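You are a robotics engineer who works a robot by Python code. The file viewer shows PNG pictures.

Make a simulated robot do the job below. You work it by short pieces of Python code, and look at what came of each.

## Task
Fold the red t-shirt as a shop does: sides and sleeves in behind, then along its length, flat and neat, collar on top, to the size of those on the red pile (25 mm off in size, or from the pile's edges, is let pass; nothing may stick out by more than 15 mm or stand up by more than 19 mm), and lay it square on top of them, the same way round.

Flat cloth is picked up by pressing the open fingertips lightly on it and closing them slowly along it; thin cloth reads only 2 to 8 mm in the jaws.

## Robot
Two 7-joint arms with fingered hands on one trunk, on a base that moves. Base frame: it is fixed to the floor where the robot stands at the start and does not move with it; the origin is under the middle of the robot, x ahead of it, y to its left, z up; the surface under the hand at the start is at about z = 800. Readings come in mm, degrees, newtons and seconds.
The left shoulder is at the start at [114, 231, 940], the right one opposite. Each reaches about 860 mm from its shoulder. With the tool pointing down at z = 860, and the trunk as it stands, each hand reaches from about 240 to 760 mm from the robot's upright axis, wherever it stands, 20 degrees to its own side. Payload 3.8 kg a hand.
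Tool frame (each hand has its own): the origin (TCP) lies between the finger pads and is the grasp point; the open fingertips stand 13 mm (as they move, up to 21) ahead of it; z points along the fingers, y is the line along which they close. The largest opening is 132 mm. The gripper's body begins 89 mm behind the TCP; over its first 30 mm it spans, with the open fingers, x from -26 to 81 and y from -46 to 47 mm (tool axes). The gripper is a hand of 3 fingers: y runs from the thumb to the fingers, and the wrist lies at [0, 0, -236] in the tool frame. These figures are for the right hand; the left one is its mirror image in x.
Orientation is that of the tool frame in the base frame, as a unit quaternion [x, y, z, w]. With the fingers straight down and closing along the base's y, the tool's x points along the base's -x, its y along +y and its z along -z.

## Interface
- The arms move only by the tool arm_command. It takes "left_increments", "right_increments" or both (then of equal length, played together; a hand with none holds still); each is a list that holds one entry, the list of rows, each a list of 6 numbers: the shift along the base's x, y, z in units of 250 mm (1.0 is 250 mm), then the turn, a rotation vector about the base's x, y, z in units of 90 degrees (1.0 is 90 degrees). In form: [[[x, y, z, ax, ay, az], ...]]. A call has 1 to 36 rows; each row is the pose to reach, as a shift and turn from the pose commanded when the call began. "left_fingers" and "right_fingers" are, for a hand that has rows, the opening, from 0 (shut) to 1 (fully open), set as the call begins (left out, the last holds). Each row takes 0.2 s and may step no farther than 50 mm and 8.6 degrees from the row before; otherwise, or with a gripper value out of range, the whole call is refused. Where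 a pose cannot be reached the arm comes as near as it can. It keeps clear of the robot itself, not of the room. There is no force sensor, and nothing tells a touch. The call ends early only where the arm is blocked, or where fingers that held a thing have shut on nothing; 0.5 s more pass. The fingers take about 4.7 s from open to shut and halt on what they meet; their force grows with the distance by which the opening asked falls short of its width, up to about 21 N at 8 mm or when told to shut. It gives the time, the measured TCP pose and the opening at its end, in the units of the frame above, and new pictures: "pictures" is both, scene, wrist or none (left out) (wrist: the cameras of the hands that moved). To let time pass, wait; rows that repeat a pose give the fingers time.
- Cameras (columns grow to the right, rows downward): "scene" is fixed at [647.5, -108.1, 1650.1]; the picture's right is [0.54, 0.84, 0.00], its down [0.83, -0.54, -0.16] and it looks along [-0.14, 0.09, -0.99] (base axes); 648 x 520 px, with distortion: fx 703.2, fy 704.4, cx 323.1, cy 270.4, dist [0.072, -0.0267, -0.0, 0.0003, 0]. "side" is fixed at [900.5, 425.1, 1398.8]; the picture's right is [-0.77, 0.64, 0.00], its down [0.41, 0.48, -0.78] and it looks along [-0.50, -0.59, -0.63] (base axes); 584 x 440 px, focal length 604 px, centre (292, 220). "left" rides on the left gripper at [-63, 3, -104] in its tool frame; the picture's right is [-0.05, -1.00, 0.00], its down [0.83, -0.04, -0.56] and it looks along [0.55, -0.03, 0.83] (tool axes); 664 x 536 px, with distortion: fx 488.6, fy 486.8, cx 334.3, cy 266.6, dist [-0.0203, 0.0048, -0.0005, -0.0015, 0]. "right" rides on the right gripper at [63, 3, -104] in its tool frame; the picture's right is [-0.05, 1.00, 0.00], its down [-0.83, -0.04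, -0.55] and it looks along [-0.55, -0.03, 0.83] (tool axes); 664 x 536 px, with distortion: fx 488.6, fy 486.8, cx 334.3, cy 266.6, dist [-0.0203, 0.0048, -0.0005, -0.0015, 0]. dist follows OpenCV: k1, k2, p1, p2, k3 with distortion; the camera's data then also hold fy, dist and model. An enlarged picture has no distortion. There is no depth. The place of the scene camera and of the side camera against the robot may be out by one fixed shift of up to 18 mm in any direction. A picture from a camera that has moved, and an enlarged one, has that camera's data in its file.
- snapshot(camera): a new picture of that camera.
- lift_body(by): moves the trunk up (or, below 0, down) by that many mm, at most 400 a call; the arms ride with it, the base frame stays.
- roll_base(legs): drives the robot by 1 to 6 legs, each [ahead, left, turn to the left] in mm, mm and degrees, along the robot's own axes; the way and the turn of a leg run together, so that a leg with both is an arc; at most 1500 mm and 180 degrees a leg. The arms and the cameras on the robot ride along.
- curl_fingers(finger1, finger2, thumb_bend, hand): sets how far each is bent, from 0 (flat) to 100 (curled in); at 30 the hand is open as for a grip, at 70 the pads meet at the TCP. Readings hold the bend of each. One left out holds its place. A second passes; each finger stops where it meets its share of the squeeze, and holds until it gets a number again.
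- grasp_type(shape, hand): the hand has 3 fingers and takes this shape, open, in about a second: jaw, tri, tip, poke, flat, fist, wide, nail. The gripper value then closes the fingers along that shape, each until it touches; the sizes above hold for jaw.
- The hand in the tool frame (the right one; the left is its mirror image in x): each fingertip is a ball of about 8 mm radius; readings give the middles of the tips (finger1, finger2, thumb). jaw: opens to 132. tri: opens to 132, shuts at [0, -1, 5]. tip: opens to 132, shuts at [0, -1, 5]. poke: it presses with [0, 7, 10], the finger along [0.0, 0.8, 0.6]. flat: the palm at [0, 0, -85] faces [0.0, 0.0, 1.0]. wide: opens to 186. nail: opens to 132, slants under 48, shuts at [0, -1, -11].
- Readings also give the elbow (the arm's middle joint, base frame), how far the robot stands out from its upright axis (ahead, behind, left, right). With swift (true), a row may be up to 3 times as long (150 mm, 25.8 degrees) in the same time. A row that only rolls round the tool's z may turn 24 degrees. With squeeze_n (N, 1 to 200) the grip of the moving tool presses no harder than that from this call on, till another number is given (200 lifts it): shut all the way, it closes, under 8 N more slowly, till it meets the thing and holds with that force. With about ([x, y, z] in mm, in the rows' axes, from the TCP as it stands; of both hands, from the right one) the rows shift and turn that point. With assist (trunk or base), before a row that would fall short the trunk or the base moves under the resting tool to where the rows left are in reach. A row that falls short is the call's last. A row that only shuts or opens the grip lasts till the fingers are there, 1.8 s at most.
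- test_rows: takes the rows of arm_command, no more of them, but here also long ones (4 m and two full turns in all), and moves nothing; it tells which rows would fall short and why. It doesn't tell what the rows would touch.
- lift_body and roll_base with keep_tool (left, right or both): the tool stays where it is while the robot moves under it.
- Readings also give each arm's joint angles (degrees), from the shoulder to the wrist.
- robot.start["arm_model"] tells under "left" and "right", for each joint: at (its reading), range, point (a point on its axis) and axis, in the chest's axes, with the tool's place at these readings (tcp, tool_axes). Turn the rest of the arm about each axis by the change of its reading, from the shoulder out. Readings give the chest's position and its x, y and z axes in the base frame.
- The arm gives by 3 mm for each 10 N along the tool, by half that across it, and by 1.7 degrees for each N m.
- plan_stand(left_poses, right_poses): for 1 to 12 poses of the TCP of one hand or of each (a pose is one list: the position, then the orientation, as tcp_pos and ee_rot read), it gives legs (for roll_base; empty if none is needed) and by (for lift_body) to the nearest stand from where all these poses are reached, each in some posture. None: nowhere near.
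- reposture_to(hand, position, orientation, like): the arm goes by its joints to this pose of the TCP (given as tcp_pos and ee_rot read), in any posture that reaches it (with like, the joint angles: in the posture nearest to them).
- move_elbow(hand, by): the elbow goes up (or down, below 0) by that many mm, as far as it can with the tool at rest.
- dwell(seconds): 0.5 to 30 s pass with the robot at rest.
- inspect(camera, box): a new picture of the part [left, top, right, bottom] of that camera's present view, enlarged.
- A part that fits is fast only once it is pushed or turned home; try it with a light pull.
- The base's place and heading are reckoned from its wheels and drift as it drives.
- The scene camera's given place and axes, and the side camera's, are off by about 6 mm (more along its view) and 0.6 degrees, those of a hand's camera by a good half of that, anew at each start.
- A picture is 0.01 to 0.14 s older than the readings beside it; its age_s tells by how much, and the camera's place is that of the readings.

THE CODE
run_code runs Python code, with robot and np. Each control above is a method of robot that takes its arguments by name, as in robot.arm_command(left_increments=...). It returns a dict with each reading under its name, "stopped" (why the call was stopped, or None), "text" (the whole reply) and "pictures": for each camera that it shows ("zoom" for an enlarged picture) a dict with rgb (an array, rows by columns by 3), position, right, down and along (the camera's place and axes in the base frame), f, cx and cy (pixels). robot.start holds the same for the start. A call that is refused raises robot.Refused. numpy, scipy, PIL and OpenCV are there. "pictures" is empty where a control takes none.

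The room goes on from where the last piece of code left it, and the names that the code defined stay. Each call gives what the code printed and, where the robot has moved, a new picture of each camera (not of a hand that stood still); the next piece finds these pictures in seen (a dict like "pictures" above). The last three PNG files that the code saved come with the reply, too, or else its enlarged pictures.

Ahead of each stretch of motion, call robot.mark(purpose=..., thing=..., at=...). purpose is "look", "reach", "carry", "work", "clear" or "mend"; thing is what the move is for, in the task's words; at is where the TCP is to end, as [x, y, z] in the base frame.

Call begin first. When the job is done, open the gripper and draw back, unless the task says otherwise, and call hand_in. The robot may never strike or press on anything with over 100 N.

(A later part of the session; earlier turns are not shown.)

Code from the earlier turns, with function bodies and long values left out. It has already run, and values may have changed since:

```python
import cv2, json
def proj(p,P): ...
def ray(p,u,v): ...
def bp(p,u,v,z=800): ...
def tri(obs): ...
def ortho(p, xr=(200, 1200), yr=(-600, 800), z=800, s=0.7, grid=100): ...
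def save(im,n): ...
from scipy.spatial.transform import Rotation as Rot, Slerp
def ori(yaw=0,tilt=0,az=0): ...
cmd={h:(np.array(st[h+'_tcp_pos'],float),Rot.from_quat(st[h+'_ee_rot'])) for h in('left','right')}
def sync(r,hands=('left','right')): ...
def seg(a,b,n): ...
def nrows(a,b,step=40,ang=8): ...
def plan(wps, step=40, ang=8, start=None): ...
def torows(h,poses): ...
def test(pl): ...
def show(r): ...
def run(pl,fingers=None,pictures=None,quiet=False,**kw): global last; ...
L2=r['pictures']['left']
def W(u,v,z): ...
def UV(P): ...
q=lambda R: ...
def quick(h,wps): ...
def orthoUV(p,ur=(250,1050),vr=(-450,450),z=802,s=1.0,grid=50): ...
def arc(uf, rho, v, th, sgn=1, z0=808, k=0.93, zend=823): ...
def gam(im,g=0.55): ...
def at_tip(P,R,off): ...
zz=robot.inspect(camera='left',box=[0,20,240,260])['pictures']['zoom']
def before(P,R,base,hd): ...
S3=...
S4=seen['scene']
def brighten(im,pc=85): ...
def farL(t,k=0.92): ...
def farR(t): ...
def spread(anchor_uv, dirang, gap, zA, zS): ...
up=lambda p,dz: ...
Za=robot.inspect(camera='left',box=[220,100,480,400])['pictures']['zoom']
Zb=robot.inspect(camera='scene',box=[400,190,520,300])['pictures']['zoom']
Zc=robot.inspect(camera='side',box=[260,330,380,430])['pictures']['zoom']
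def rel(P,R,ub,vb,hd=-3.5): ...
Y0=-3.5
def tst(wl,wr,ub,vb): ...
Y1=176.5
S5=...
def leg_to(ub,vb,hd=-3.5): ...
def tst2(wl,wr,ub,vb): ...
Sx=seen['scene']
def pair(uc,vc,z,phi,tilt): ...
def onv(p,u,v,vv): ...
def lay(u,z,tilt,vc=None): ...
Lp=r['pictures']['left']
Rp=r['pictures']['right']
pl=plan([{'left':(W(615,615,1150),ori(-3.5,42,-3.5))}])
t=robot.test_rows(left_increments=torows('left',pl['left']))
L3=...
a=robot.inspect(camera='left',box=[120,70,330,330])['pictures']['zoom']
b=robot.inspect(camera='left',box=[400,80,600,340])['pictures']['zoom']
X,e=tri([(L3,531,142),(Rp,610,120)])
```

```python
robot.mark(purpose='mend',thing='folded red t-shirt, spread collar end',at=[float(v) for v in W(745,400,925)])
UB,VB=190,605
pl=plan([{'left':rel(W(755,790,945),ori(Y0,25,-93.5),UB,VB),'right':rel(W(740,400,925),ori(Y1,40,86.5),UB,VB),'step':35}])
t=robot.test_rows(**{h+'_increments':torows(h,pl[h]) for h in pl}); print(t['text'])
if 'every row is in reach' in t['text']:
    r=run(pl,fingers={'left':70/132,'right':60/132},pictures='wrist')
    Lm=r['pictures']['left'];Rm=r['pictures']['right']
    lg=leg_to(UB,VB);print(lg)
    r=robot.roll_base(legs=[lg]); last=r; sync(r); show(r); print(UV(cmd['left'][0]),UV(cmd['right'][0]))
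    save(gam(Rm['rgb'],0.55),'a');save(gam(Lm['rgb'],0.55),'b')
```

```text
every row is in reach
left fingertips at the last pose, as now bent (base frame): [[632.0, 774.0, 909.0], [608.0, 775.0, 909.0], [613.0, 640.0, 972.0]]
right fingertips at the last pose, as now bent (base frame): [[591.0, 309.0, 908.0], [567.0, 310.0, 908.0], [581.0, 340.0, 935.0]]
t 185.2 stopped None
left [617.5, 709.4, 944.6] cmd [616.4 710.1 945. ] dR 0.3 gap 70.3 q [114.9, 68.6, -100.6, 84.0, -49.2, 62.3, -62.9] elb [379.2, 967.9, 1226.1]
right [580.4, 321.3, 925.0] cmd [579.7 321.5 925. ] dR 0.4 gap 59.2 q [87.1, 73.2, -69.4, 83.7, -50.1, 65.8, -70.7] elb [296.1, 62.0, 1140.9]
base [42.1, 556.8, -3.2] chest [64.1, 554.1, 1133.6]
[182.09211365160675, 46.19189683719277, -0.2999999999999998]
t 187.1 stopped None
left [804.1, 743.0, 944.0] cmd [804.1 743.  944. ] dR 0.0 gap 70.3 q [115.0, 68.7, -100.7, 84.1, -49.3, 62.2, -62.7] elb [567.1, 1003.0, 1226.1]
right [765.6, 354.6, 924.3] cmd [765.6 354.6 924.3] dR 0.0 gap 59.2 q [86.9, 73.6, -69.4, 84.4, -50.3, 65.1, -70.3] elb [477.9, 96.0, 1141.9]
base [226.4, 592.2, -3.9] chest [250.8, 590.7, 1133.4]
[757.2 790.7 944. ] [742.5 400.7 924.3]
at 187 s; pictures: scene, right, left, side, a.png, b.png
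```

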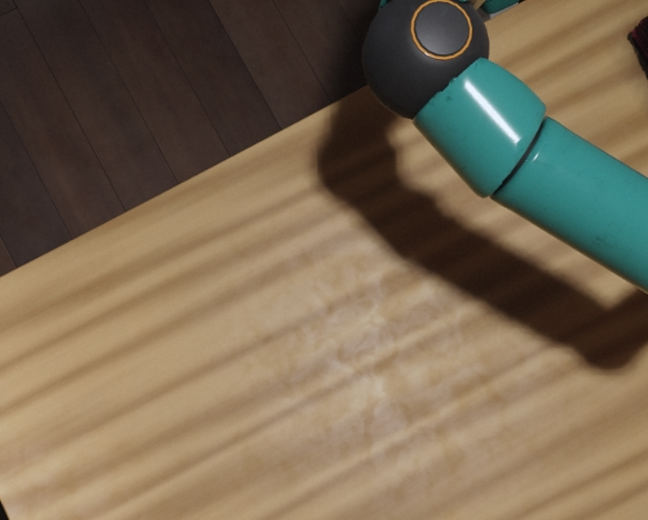

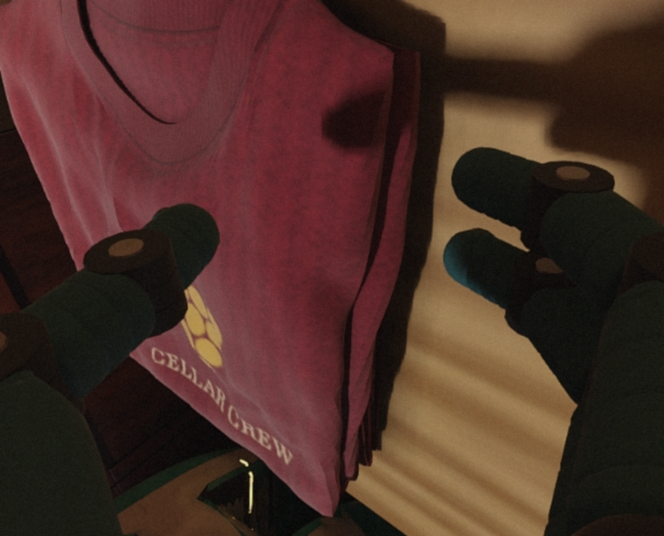

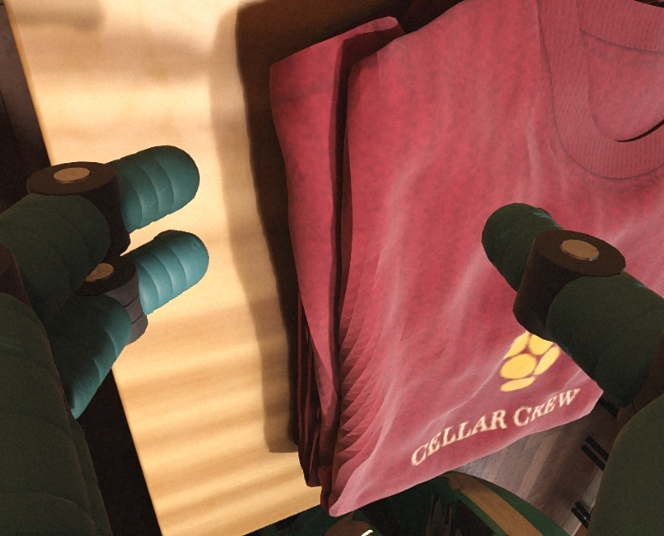

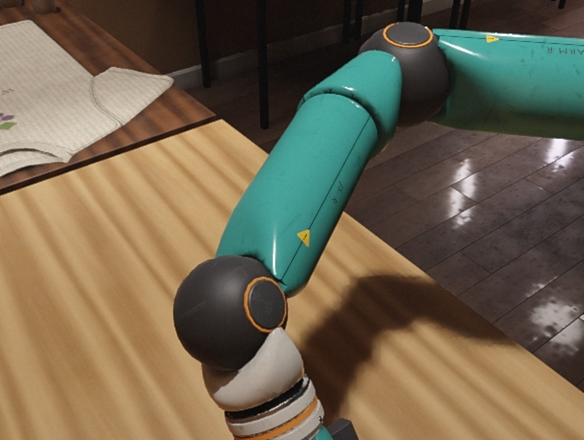

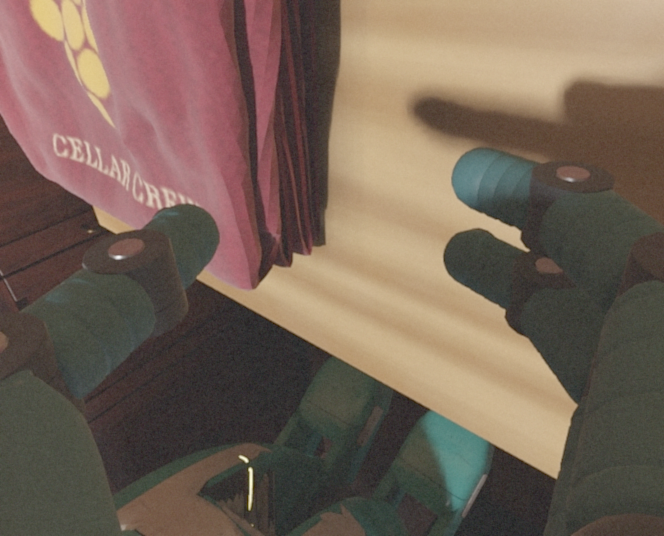

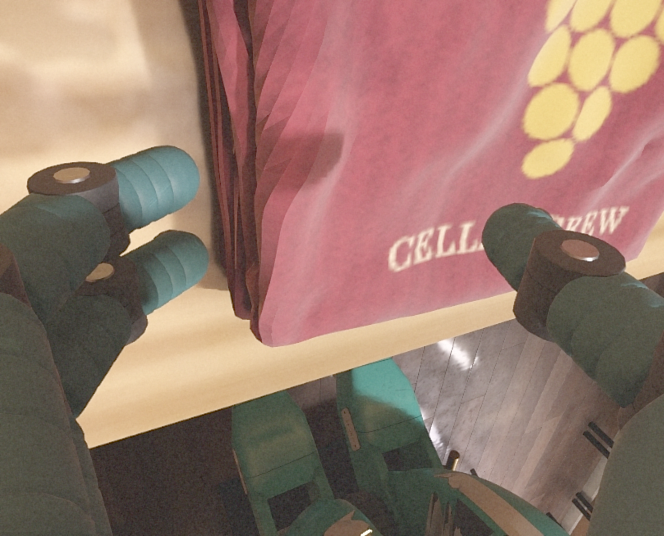

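```python
import inspect as _i
a=robot.snapshot(camera='left'); b=robot.snapshot(camera='right')
print(a.keys())
La=a['pictures']['left']; Ra=b['pictures']['right']
from PIL import Image
Image.fromarray(La['rgb']).resize((1328,1072),Image.LANCZOS).save('La.png')
Image.fromarray(Ra['rgb']).resize((1328,1072),Image.LANCZOS).save('Ra.png')
Image.fromarray(L3['rgb']).resize((1328,1072),Image.LANCZOS).save('L3.png')
print(a['text'])
```

```text
dict_keys(['stopped', 'text', 'taken', 'pictures'])
taken
at 187 s; pictures: La.png, Ra.png, L3.png
```

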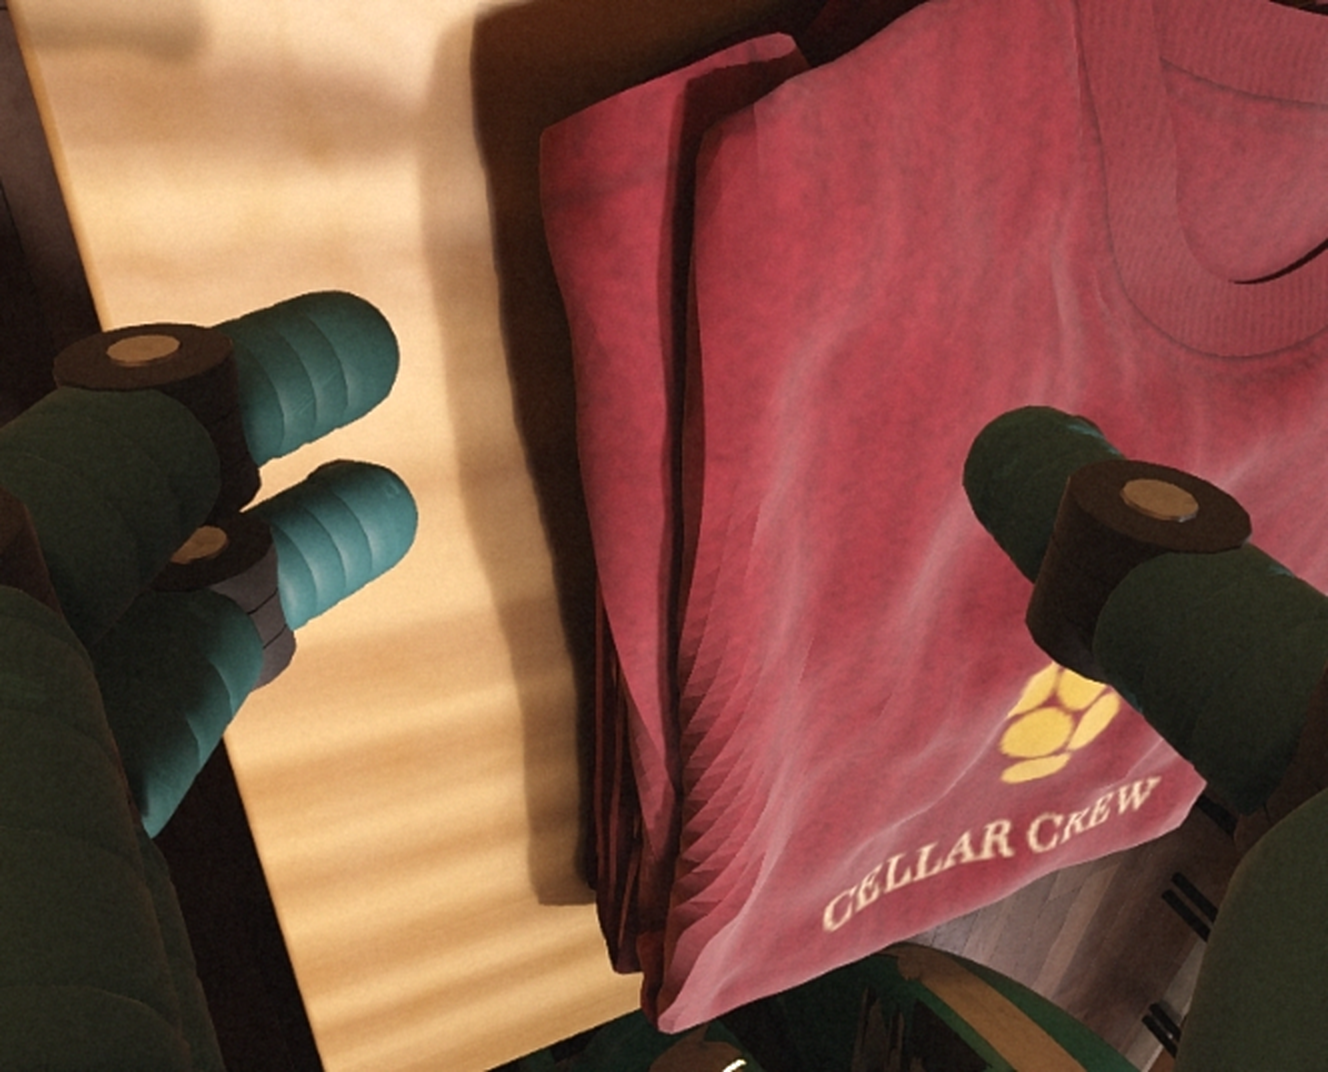

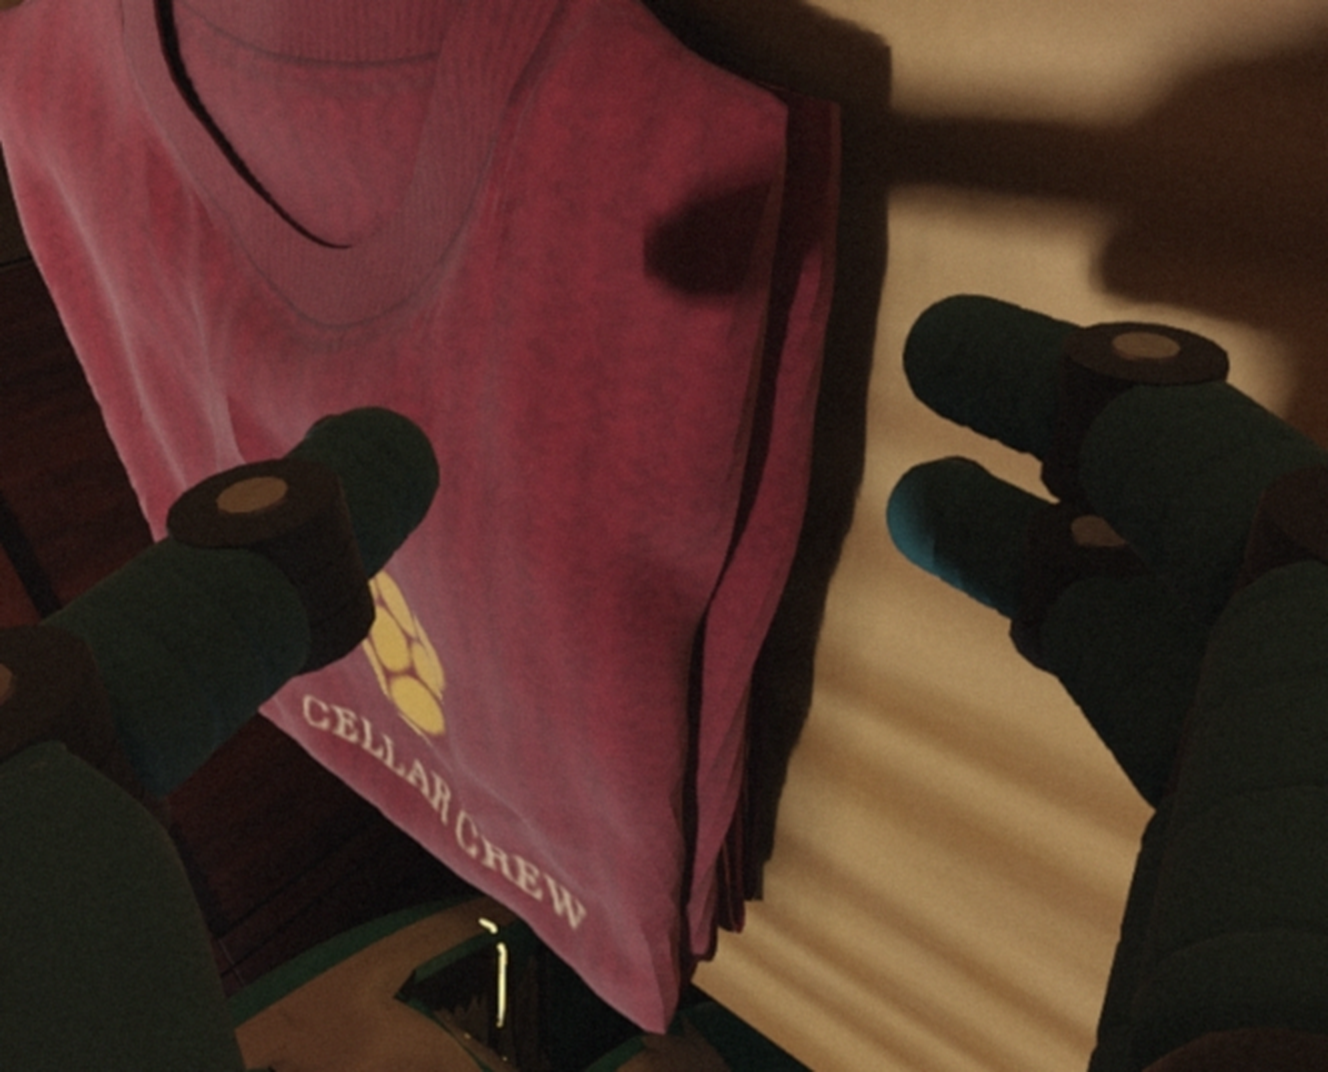

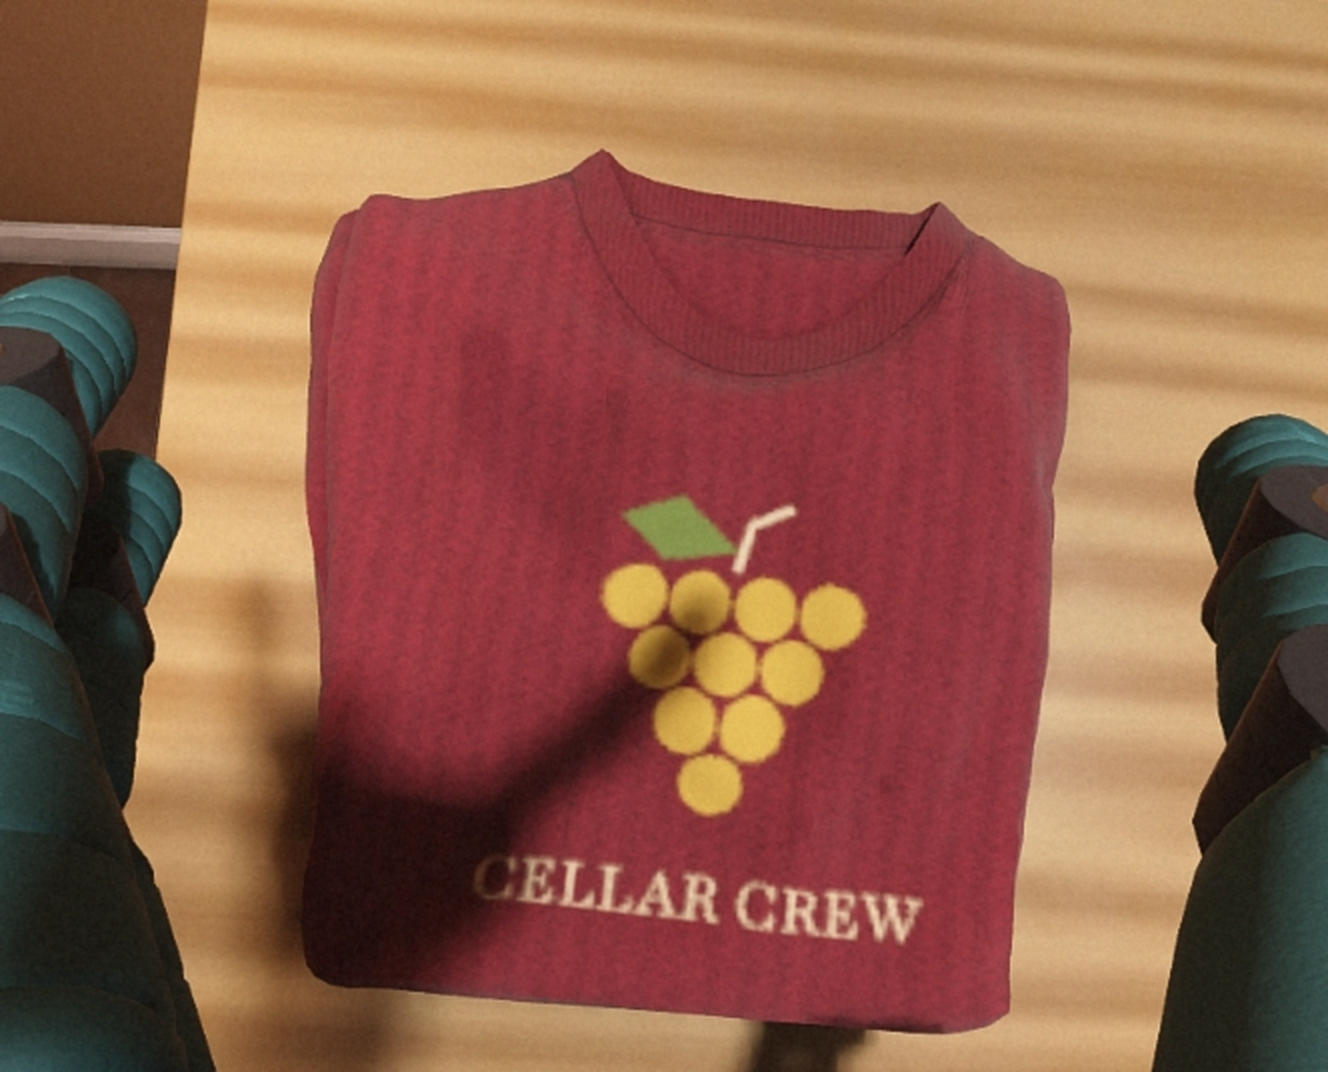

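```python
Image.fromarray(gam(Lm['rgb'],0.7)).resize((1328,1072),Image.LANCZOS).save('Lm.png')
Image.fromarray(gam(Rm['rgb'],0.6)).resize((1328,1072),Image.LANCZOS).save('Rm.png')
A=orthoUV(L2,(400,900),(380,830),840,1.5,50); B=orthoUV(L3,(400,900),(380,830),868,1.5,50)
save(np.hstack([A,B]),'o')
for n,p in [('L2',L2),('L3',L3),('Lm',Lm),('Rm',Rm),('La',La),('Ra',Ra)]: print(n,UV(p['position']))
```

```text
L2 [ 582.2  591.9 1296.5]
L3 [ 594.4  617.3 1268.1]
Lm [ 636.9  792.9 1036.2]
Rm [ 623.4  286.9 1000.9]
La [ 821.6  837.4 1035.6]
Ra [ 804.9  330.7 1000.4]
at 187 s; pictures: Lm.png, Rm.png, o.png
```

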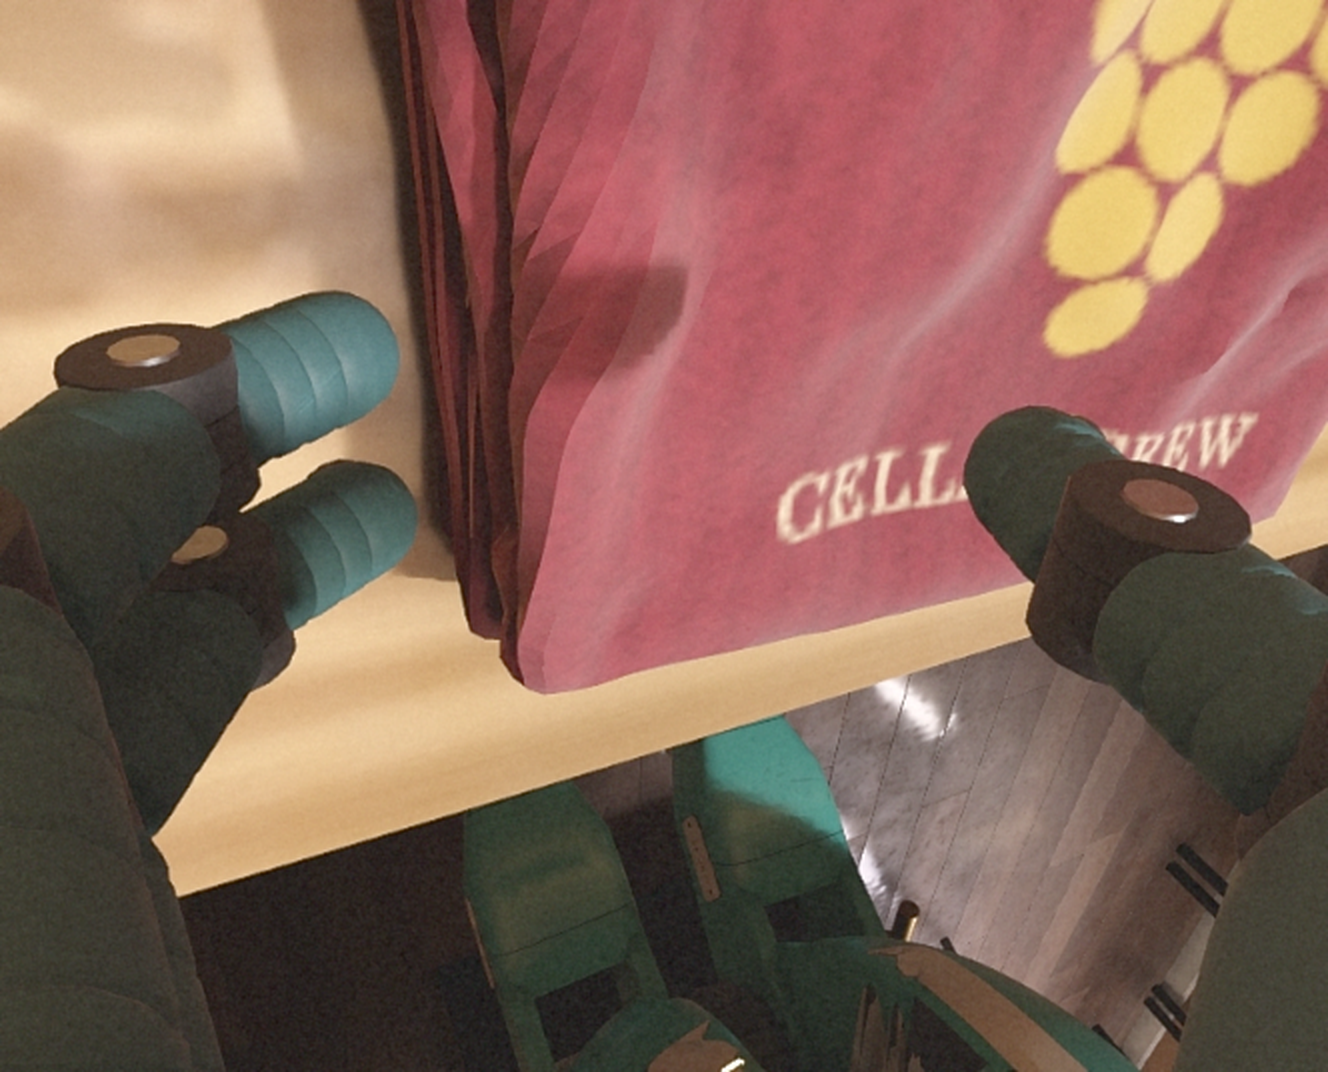

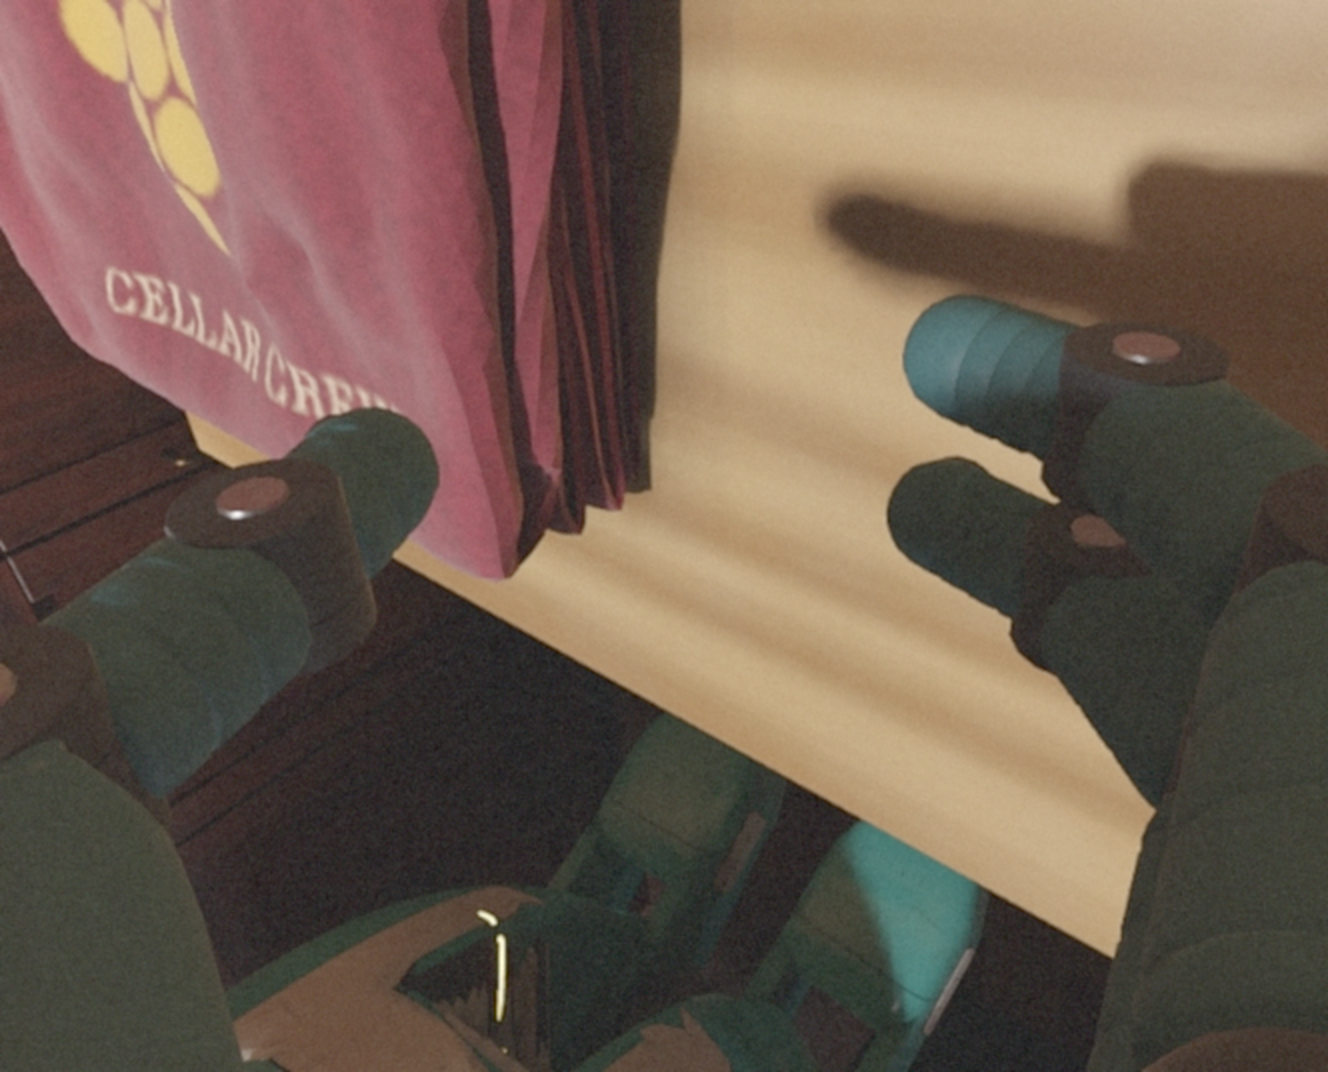

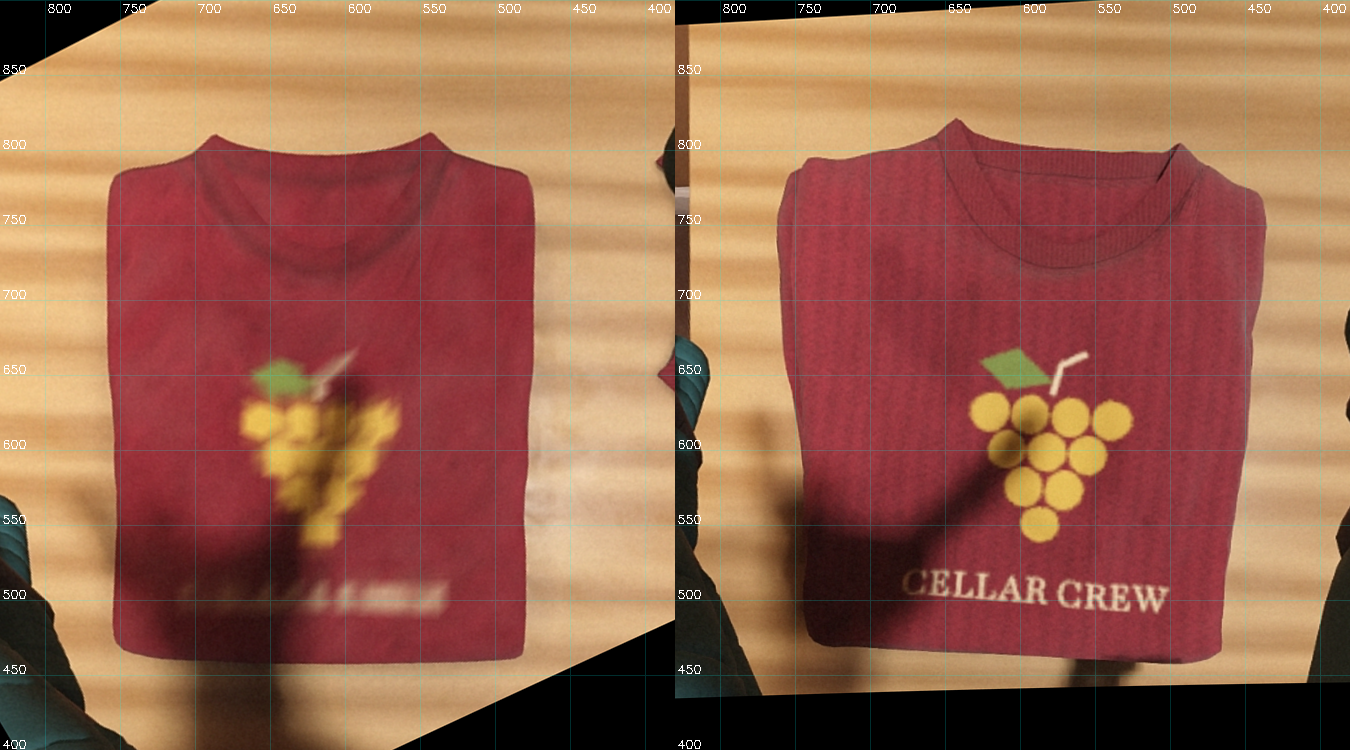

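```python
def h(p,x,y): return (p,x/2-0.25,y/2-0.25)
for nm,(x,y) in dict(hemcorner=(838,103),hem2=(828,300),hem3=(806,500),hem4=(760,660),col=(786,100),col2=(768,270),col3=(728,560),col4=(690,680)).items():
    print(nm,[UV(bp(*h(Ra,x,y),z)) for z in (835,845,855,865,872)])
print()
for nm,(x,y) in dict(hemcorner=(542,130),hem2=(548,270),hem3=(578,430),hem4=(600,590),hemfar=(785,34),col=(705,135),col2=(695,300),col3=(682,500)).items():
    print(nm,[UV(bp(*h(La,x,y),z)) for z in (835,845,855,865,872)])
def T(*o):
    X,e=tri([h(*a) for a in o]); return UV(X),np.round(e,1)
print('pile near right top',T((Rm,580,532),(Ra,712,960)))
print('pile near right 2',T((Rm,620,508),(Ra,742,930)))
print('pile near right shadow',T((Rm,650,490),(Ra,762,898)))
print('packet near right',T((Rm,505,577),(Ra,665,1032)))
print('pile near left',T((Lm,472,633),(La,613,968)))
print('packet near left',T((Lm,535,692),(La,665,1031)))
print('packet near left low',T((Lm,503,655),(La,642,1000)))
print('hem left corner',T((La,542,130),(L3,315,275)),T((La,542,130),(L3,338,218)))
print('collar left corner',T((La,705,135),(L3,358,210)),T((La,745,105),(L3,372,196)))
print('collar right corner',T((Ra,786,100),(L3,1062,280)))
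Image.fromarray(gam(Ra['rgb'],0.5)[0:300,280:480]).resize((800,1200),Image.BICUBIC).save('Rz.png')
Image.fromarray(gam(La['rgb'],0.6)[0:300,230:480]).resize((1000,1200),Image.BICUBIC).save('Lz.png')
```

```text
hemcorner [array([770.8, 431.1, 835. ]), array([772.8, 425.1, 845. ]), array([774.9, 419. , 855. ]), array([777. , 412.9, 865. ]), array([778.4, 408.7, 872. ])]
hem2 [array([733.2, 431.8, 835. ]), array([737.5, 425.7, 845. ]), array([741.8, 419.6, 855. ]), array([746.2, 413.5, 865. ]), array([749.2, 409.2, 872. ])]
hem3 [array([683.7, 435.8, 835. ]), array([691. , 429.5, 845. ]), array([698.4, 423.1, 855. ]), array([705.7, 416.8, 865. ]), array([710.8, 412.3, 872. ])]
hem4 [array([627.5, 449.2, 835. ]), array([638.2, 442. , 845. ]), array([648.9, 434.8, 855. ]), array([659.6, 427.7, 865. ]), array([667.2, 422.6, 872. ])]
col [array([770.5, 442.5, 835. ]), array([772.6, 435.8, 845. ]), array([774.7, 429. , 855. ]), array([776.7, 422.2, 865. ]), array([778.2, 417.5, 872. ])]
col2 [array([736.8, 446.7, 835. ]), array([740.9, 439.7, 845. ]), array([745.1, 432.7, 855. ]), array([749.2, 425.6, 865. ]), array([752.1, 420.7, 872. ])]
col3 [array([656.8, 459.3, 835. ]), array([665.8, 451.6, 845. ]), array([674.7, 443.8, 855. ]), array([683.7, 436. , 865. ]), array([690. , 430.6, 872. ])]
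col4 [array([606.2, 474.9, 835. ]), array([618.3, 466.2, 845. ]), array([630.3, 457.4, 855. ]), array([642.3, 448.7, 865. ]), array([650.7, 442.6, 872. ])]

hemcorner [array([778.4, 770.1, 835. ]), array([780.6, 773.5, 845. ]), array([782.7, 776.8, 855. ]), array([784.9, 780.2, 865. ]), array([786.4, 782.5, 872. ])]
hem2 [array([749.1, 769.3, 835. ]), array([752.7, 772.6, 845. ]), array([756.3, 776. , 855. ]), array([760. , 779.4, 865. ]), array([762.5, 781.8, 872. ])]
hem3 [array([708.1, 762.1, 835. ]), array([713.8, 765.8, 845. ]), array([719.5, 769.6, 855. ]), array([725.1, 773.4, 865. ]), array([729.1, 776. , 872. ])]
hem4 [array([656.9, 755.4, 835. ]), array([665.1, 759.5, 845. ]), array([673.3, 763.6, 855. ]), array([681.5, 767.7, 865. ]), array([687.3, 770.5, 872. ])]
hemfar [array([796.3, 715.2, 835. ]), array([797.5, 721.3, 845. ]), array([798.8, 727.4, 855. ]), array([800.1, 733.5, 865. ]), array([800.9, 737.7, 872. ])]
col [array([776.1, 732.8, 835. ]), array([778.4, 738. , 845. ]), array([780.7, 743.2, 855. ]), array([782.9, 748.4, 865. ]), array([784.5, 752.1, 872. ])]
col2 [array([738.3, 732.3, 835. ]), array([742.5, 737.6, 845. ]), array([746.6, 742.8, 855. ]), array([750.8, 748. , 865. ]), array([753.7, 751.7, 872. ])]
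col3 [array([681.4, 731.9, 835. ]), array([688.4, 737.1, 845. ]), array([695.4, 742.4, 855. ]), array([702.4, 747.7, 865. ]), array([707.3, 751.3, 872. ])]
pile near right top (array([453.3, 476.9, 829.4]), array([0.4, 0.4]))
pile near right 2 (array([453.7, 475.5, 812. ]), array([0.6, 0.6]))
pile near right shadow (array([449.2, 479.8, 792.3]), array([0.7, 0.7]))
packet near right (array([461.1, 469.5, 866.2]), array([0.4, 0.4]))
pile near left (array([465.2, 745.5, 832.7]), array([0.2, 0.2]))
packet near left (array([471.2, 739.1, 866.9]), array([0.1, 0.1]))
packet near left low (array([473.8, 742.9, 853.9]), array([0., 0.]))
hem left corner (array([774.8, 772.1, 832.4]), array([4.2, 4.2])) (array([786.9, 767.7, 846.9]), array([8.7, 8.7]))
collar left corner (array([785.4, 747.9, 867.6]), array([2.7, 2.7])) (array([790.9, 741.6, 870.2]), array([2.6, 2.6]))
collar right corner (array([776. , 431.6, 853. ]), array([2.1, 2.1]))
at 187 s; pictures: Rz.png, Lz.png
```

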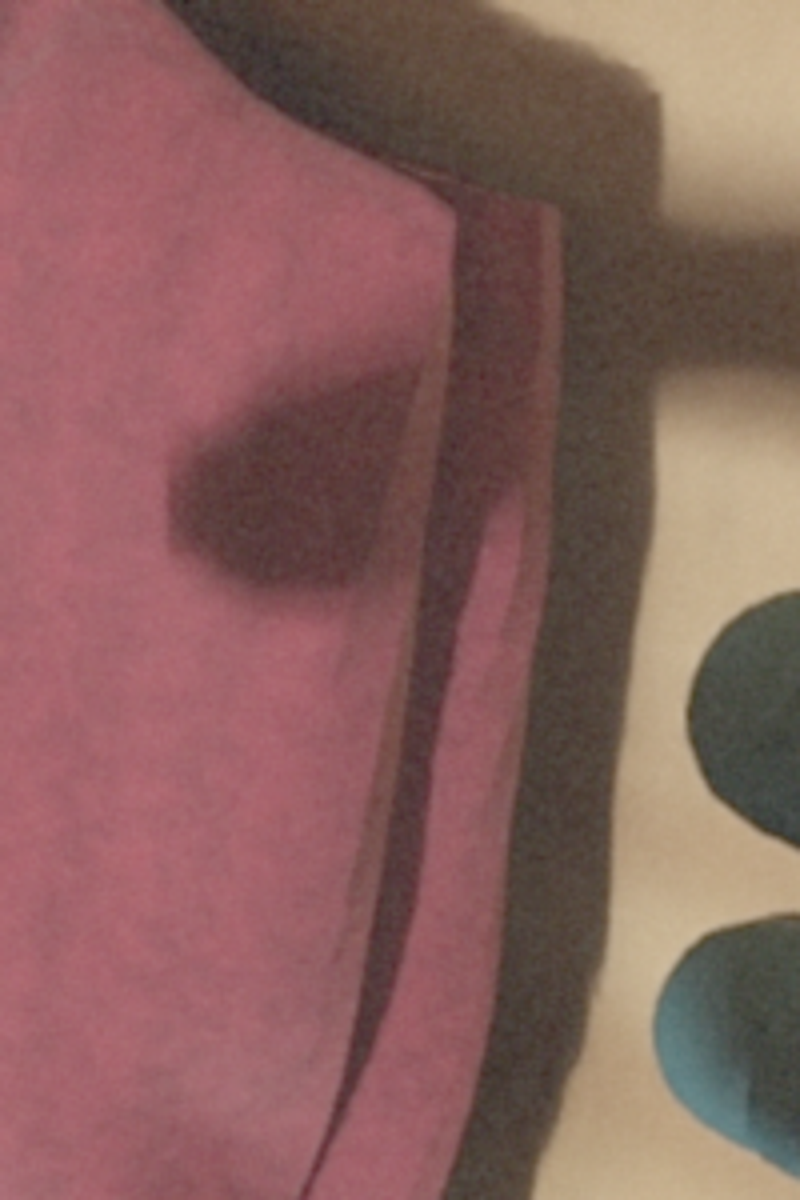

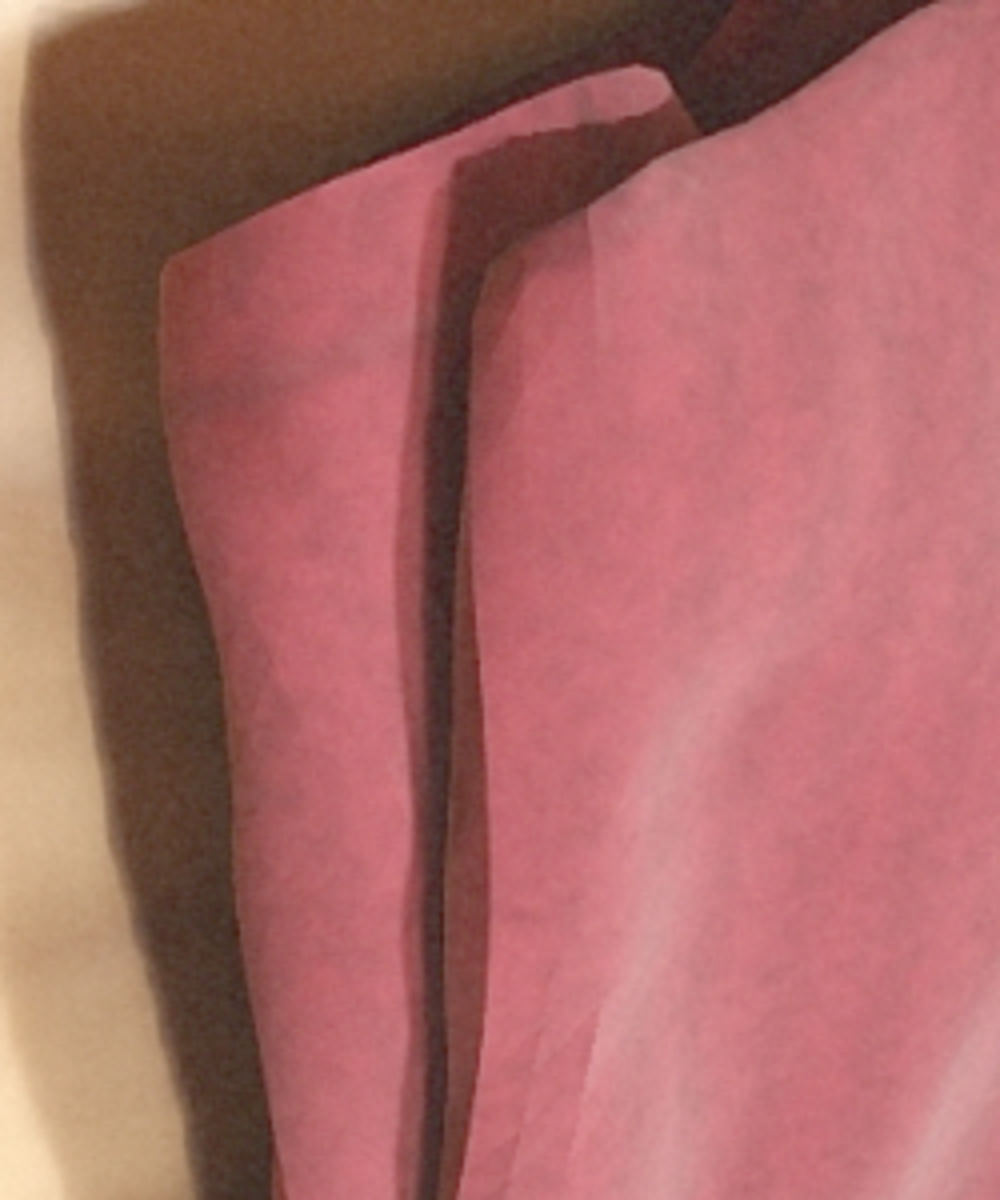

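```python
print(last['text'])
def tool_bp(p,hand,x,y,xt):
    P0=np.array(last[hand+'_tcp_pos']);R=Rot.from_quat(last[hand+'_ee_rot'])
    o=R.inv().apply(np.array(p['position'])-P0); d=R.inv().apply(ray(p,x/2-.25,y/2-.25))
    return np.round(o+d*(xt-o[0])/d[0],1)
for xt in (20,23,26): print('R pin f1',tool_bp(Ra,'right',1146,346,xt),'L',tool_bp(La,'left',143,349,-xt))
for xt in (-4,-1,2): print('R pin f2',tool_bp(Ra,'right',1097,530,xt),'L',tool_bp(La,'left',198,542,-xt))
for xt in (8,11,14): print('R pin th',tool_bp(Ra,'right',252,494,xt),'L',tool_bp(La,'left',1160,497,-xt),'R pin th2',tool_bp(Ra,'right',-25,690,xt))
print('tip f1',tool_bp(Ra,'right',958,350,12),'thumb',tool_bp(Ra,'right',385,462,0))
# pile edges direction
for nm,p,pts in [('R low',Rm,[(620,500),(612,300),(600,150),(585,20)]),('R top',Rm,[(580,520),(572,400),(560,300)]),('L',Lm,[(465,600),(440,420),(420,220),(400,20)])]:
    for z in (805,815,830): print(nm,z,[UV(bp(*h(p,x,y),z))[:2] for x,y in pts])
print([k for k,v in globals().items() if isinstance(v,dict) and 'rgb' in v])
import glob; print(sorted(glob.glob('*.png')))
```

```text
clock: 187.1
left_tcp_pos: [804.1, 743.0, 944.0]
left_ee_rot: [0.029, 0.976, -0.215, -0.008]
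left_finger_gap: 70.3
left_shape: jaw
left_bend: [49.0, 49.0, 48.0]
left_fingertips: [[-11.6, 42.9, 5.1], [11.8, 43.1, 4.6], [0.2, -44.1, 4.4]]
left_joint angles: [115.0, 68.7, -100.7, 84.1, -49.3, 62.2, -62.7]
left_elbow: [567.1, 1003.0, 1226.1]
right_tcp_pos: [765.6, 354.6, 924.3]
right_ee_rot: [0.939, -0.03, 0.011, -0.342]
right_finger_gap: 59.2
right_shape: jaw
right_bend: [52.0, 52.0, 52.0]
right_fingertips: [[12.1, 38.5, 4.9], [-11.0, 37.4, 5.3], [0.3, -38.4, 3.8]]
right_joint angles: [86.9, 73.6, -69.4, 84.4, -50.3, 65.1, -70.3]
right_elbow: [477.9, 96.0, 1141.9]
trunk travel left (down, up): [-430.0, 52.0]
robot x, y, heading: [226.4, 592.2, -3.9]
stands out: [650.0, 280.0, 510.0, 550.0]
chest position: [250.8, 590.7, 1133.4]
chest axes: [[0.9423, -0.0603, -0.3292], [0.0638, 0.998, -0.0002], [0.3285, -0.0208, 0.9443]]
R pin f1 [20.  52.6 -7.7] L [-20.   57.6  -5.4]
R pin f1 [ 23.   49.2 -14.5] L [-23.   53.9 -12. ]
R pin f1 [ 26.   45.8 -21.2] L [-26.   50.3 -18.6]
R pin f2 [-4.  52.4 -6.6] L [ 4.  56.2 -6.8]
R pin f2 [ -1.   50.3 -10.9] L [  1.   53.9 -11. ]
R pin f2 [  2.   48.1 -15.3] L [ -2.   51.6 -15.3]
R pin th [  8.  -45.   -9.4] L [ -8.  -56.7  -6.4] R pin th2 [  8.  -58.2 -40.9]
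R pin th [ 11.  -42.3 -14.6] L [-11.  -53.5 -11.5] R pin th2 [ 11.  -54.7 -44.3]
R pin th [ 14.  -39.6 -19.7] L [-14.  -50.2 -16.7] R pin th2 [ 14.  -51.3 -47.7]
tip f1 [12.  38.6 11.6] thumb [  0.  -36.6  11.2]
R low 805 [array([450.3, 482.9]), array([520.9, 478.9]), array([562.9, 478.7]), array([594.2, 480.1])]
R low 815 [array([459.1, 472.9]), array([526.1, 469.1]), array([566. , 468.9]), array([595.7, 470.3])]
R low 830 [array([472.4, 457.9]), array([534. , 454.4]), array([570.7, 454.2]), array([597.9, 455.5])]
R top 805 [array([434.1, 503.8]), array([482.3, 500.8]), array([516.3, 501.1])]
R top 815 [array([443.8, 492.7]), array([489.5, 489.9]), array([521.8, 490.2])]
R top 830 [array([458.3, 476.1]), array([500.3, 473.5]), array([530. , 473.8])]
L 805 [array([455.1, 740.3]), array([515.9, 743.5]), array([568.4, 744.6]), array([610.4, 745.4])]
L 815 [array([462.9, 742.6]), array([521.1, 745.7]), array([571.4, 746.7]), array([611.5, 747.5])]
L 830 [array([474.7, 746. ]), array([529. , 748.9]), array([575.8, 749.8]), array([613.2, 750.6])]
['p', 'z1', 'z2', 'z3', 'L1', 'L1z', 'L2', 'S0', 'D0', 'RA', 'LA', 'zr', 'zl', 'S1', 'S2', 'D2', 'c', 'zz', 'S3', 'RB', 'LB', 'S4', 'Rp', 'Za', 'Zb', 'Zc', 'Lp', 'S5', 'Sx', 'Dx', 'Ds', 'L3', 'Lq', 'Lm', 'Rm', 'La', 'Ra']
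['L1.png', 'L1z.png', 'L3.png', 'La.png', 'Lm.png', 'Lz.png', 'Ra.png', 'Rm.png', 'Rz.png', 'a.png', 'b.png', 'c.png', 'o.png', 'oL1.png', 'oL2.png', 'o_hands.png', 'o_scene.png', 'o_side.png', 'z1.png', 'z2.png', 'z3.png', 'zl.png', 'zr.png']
at 187 s; pictures: none, as the robot has not moved
```

```python
ims=[orthoUV(p,(300,1050),(-500,450),805,0.7,100) for p in (S3,S4,S5,Sx)]
save(gam(np.vstack([np.hstack(ims[:2]),np.hstack(ims[2:])]),0.8),'o')
ims=[cv2.resize(p['rgb'],(664,536)) for p in (Za,Zb,Zc,zz)]
save(gam(np.vstack([np.hstack(ims[:2]),np.hstack(ims[2:])]),0.7),'a')
```

```text
at 187 s; pictures: o.png, a.png
```

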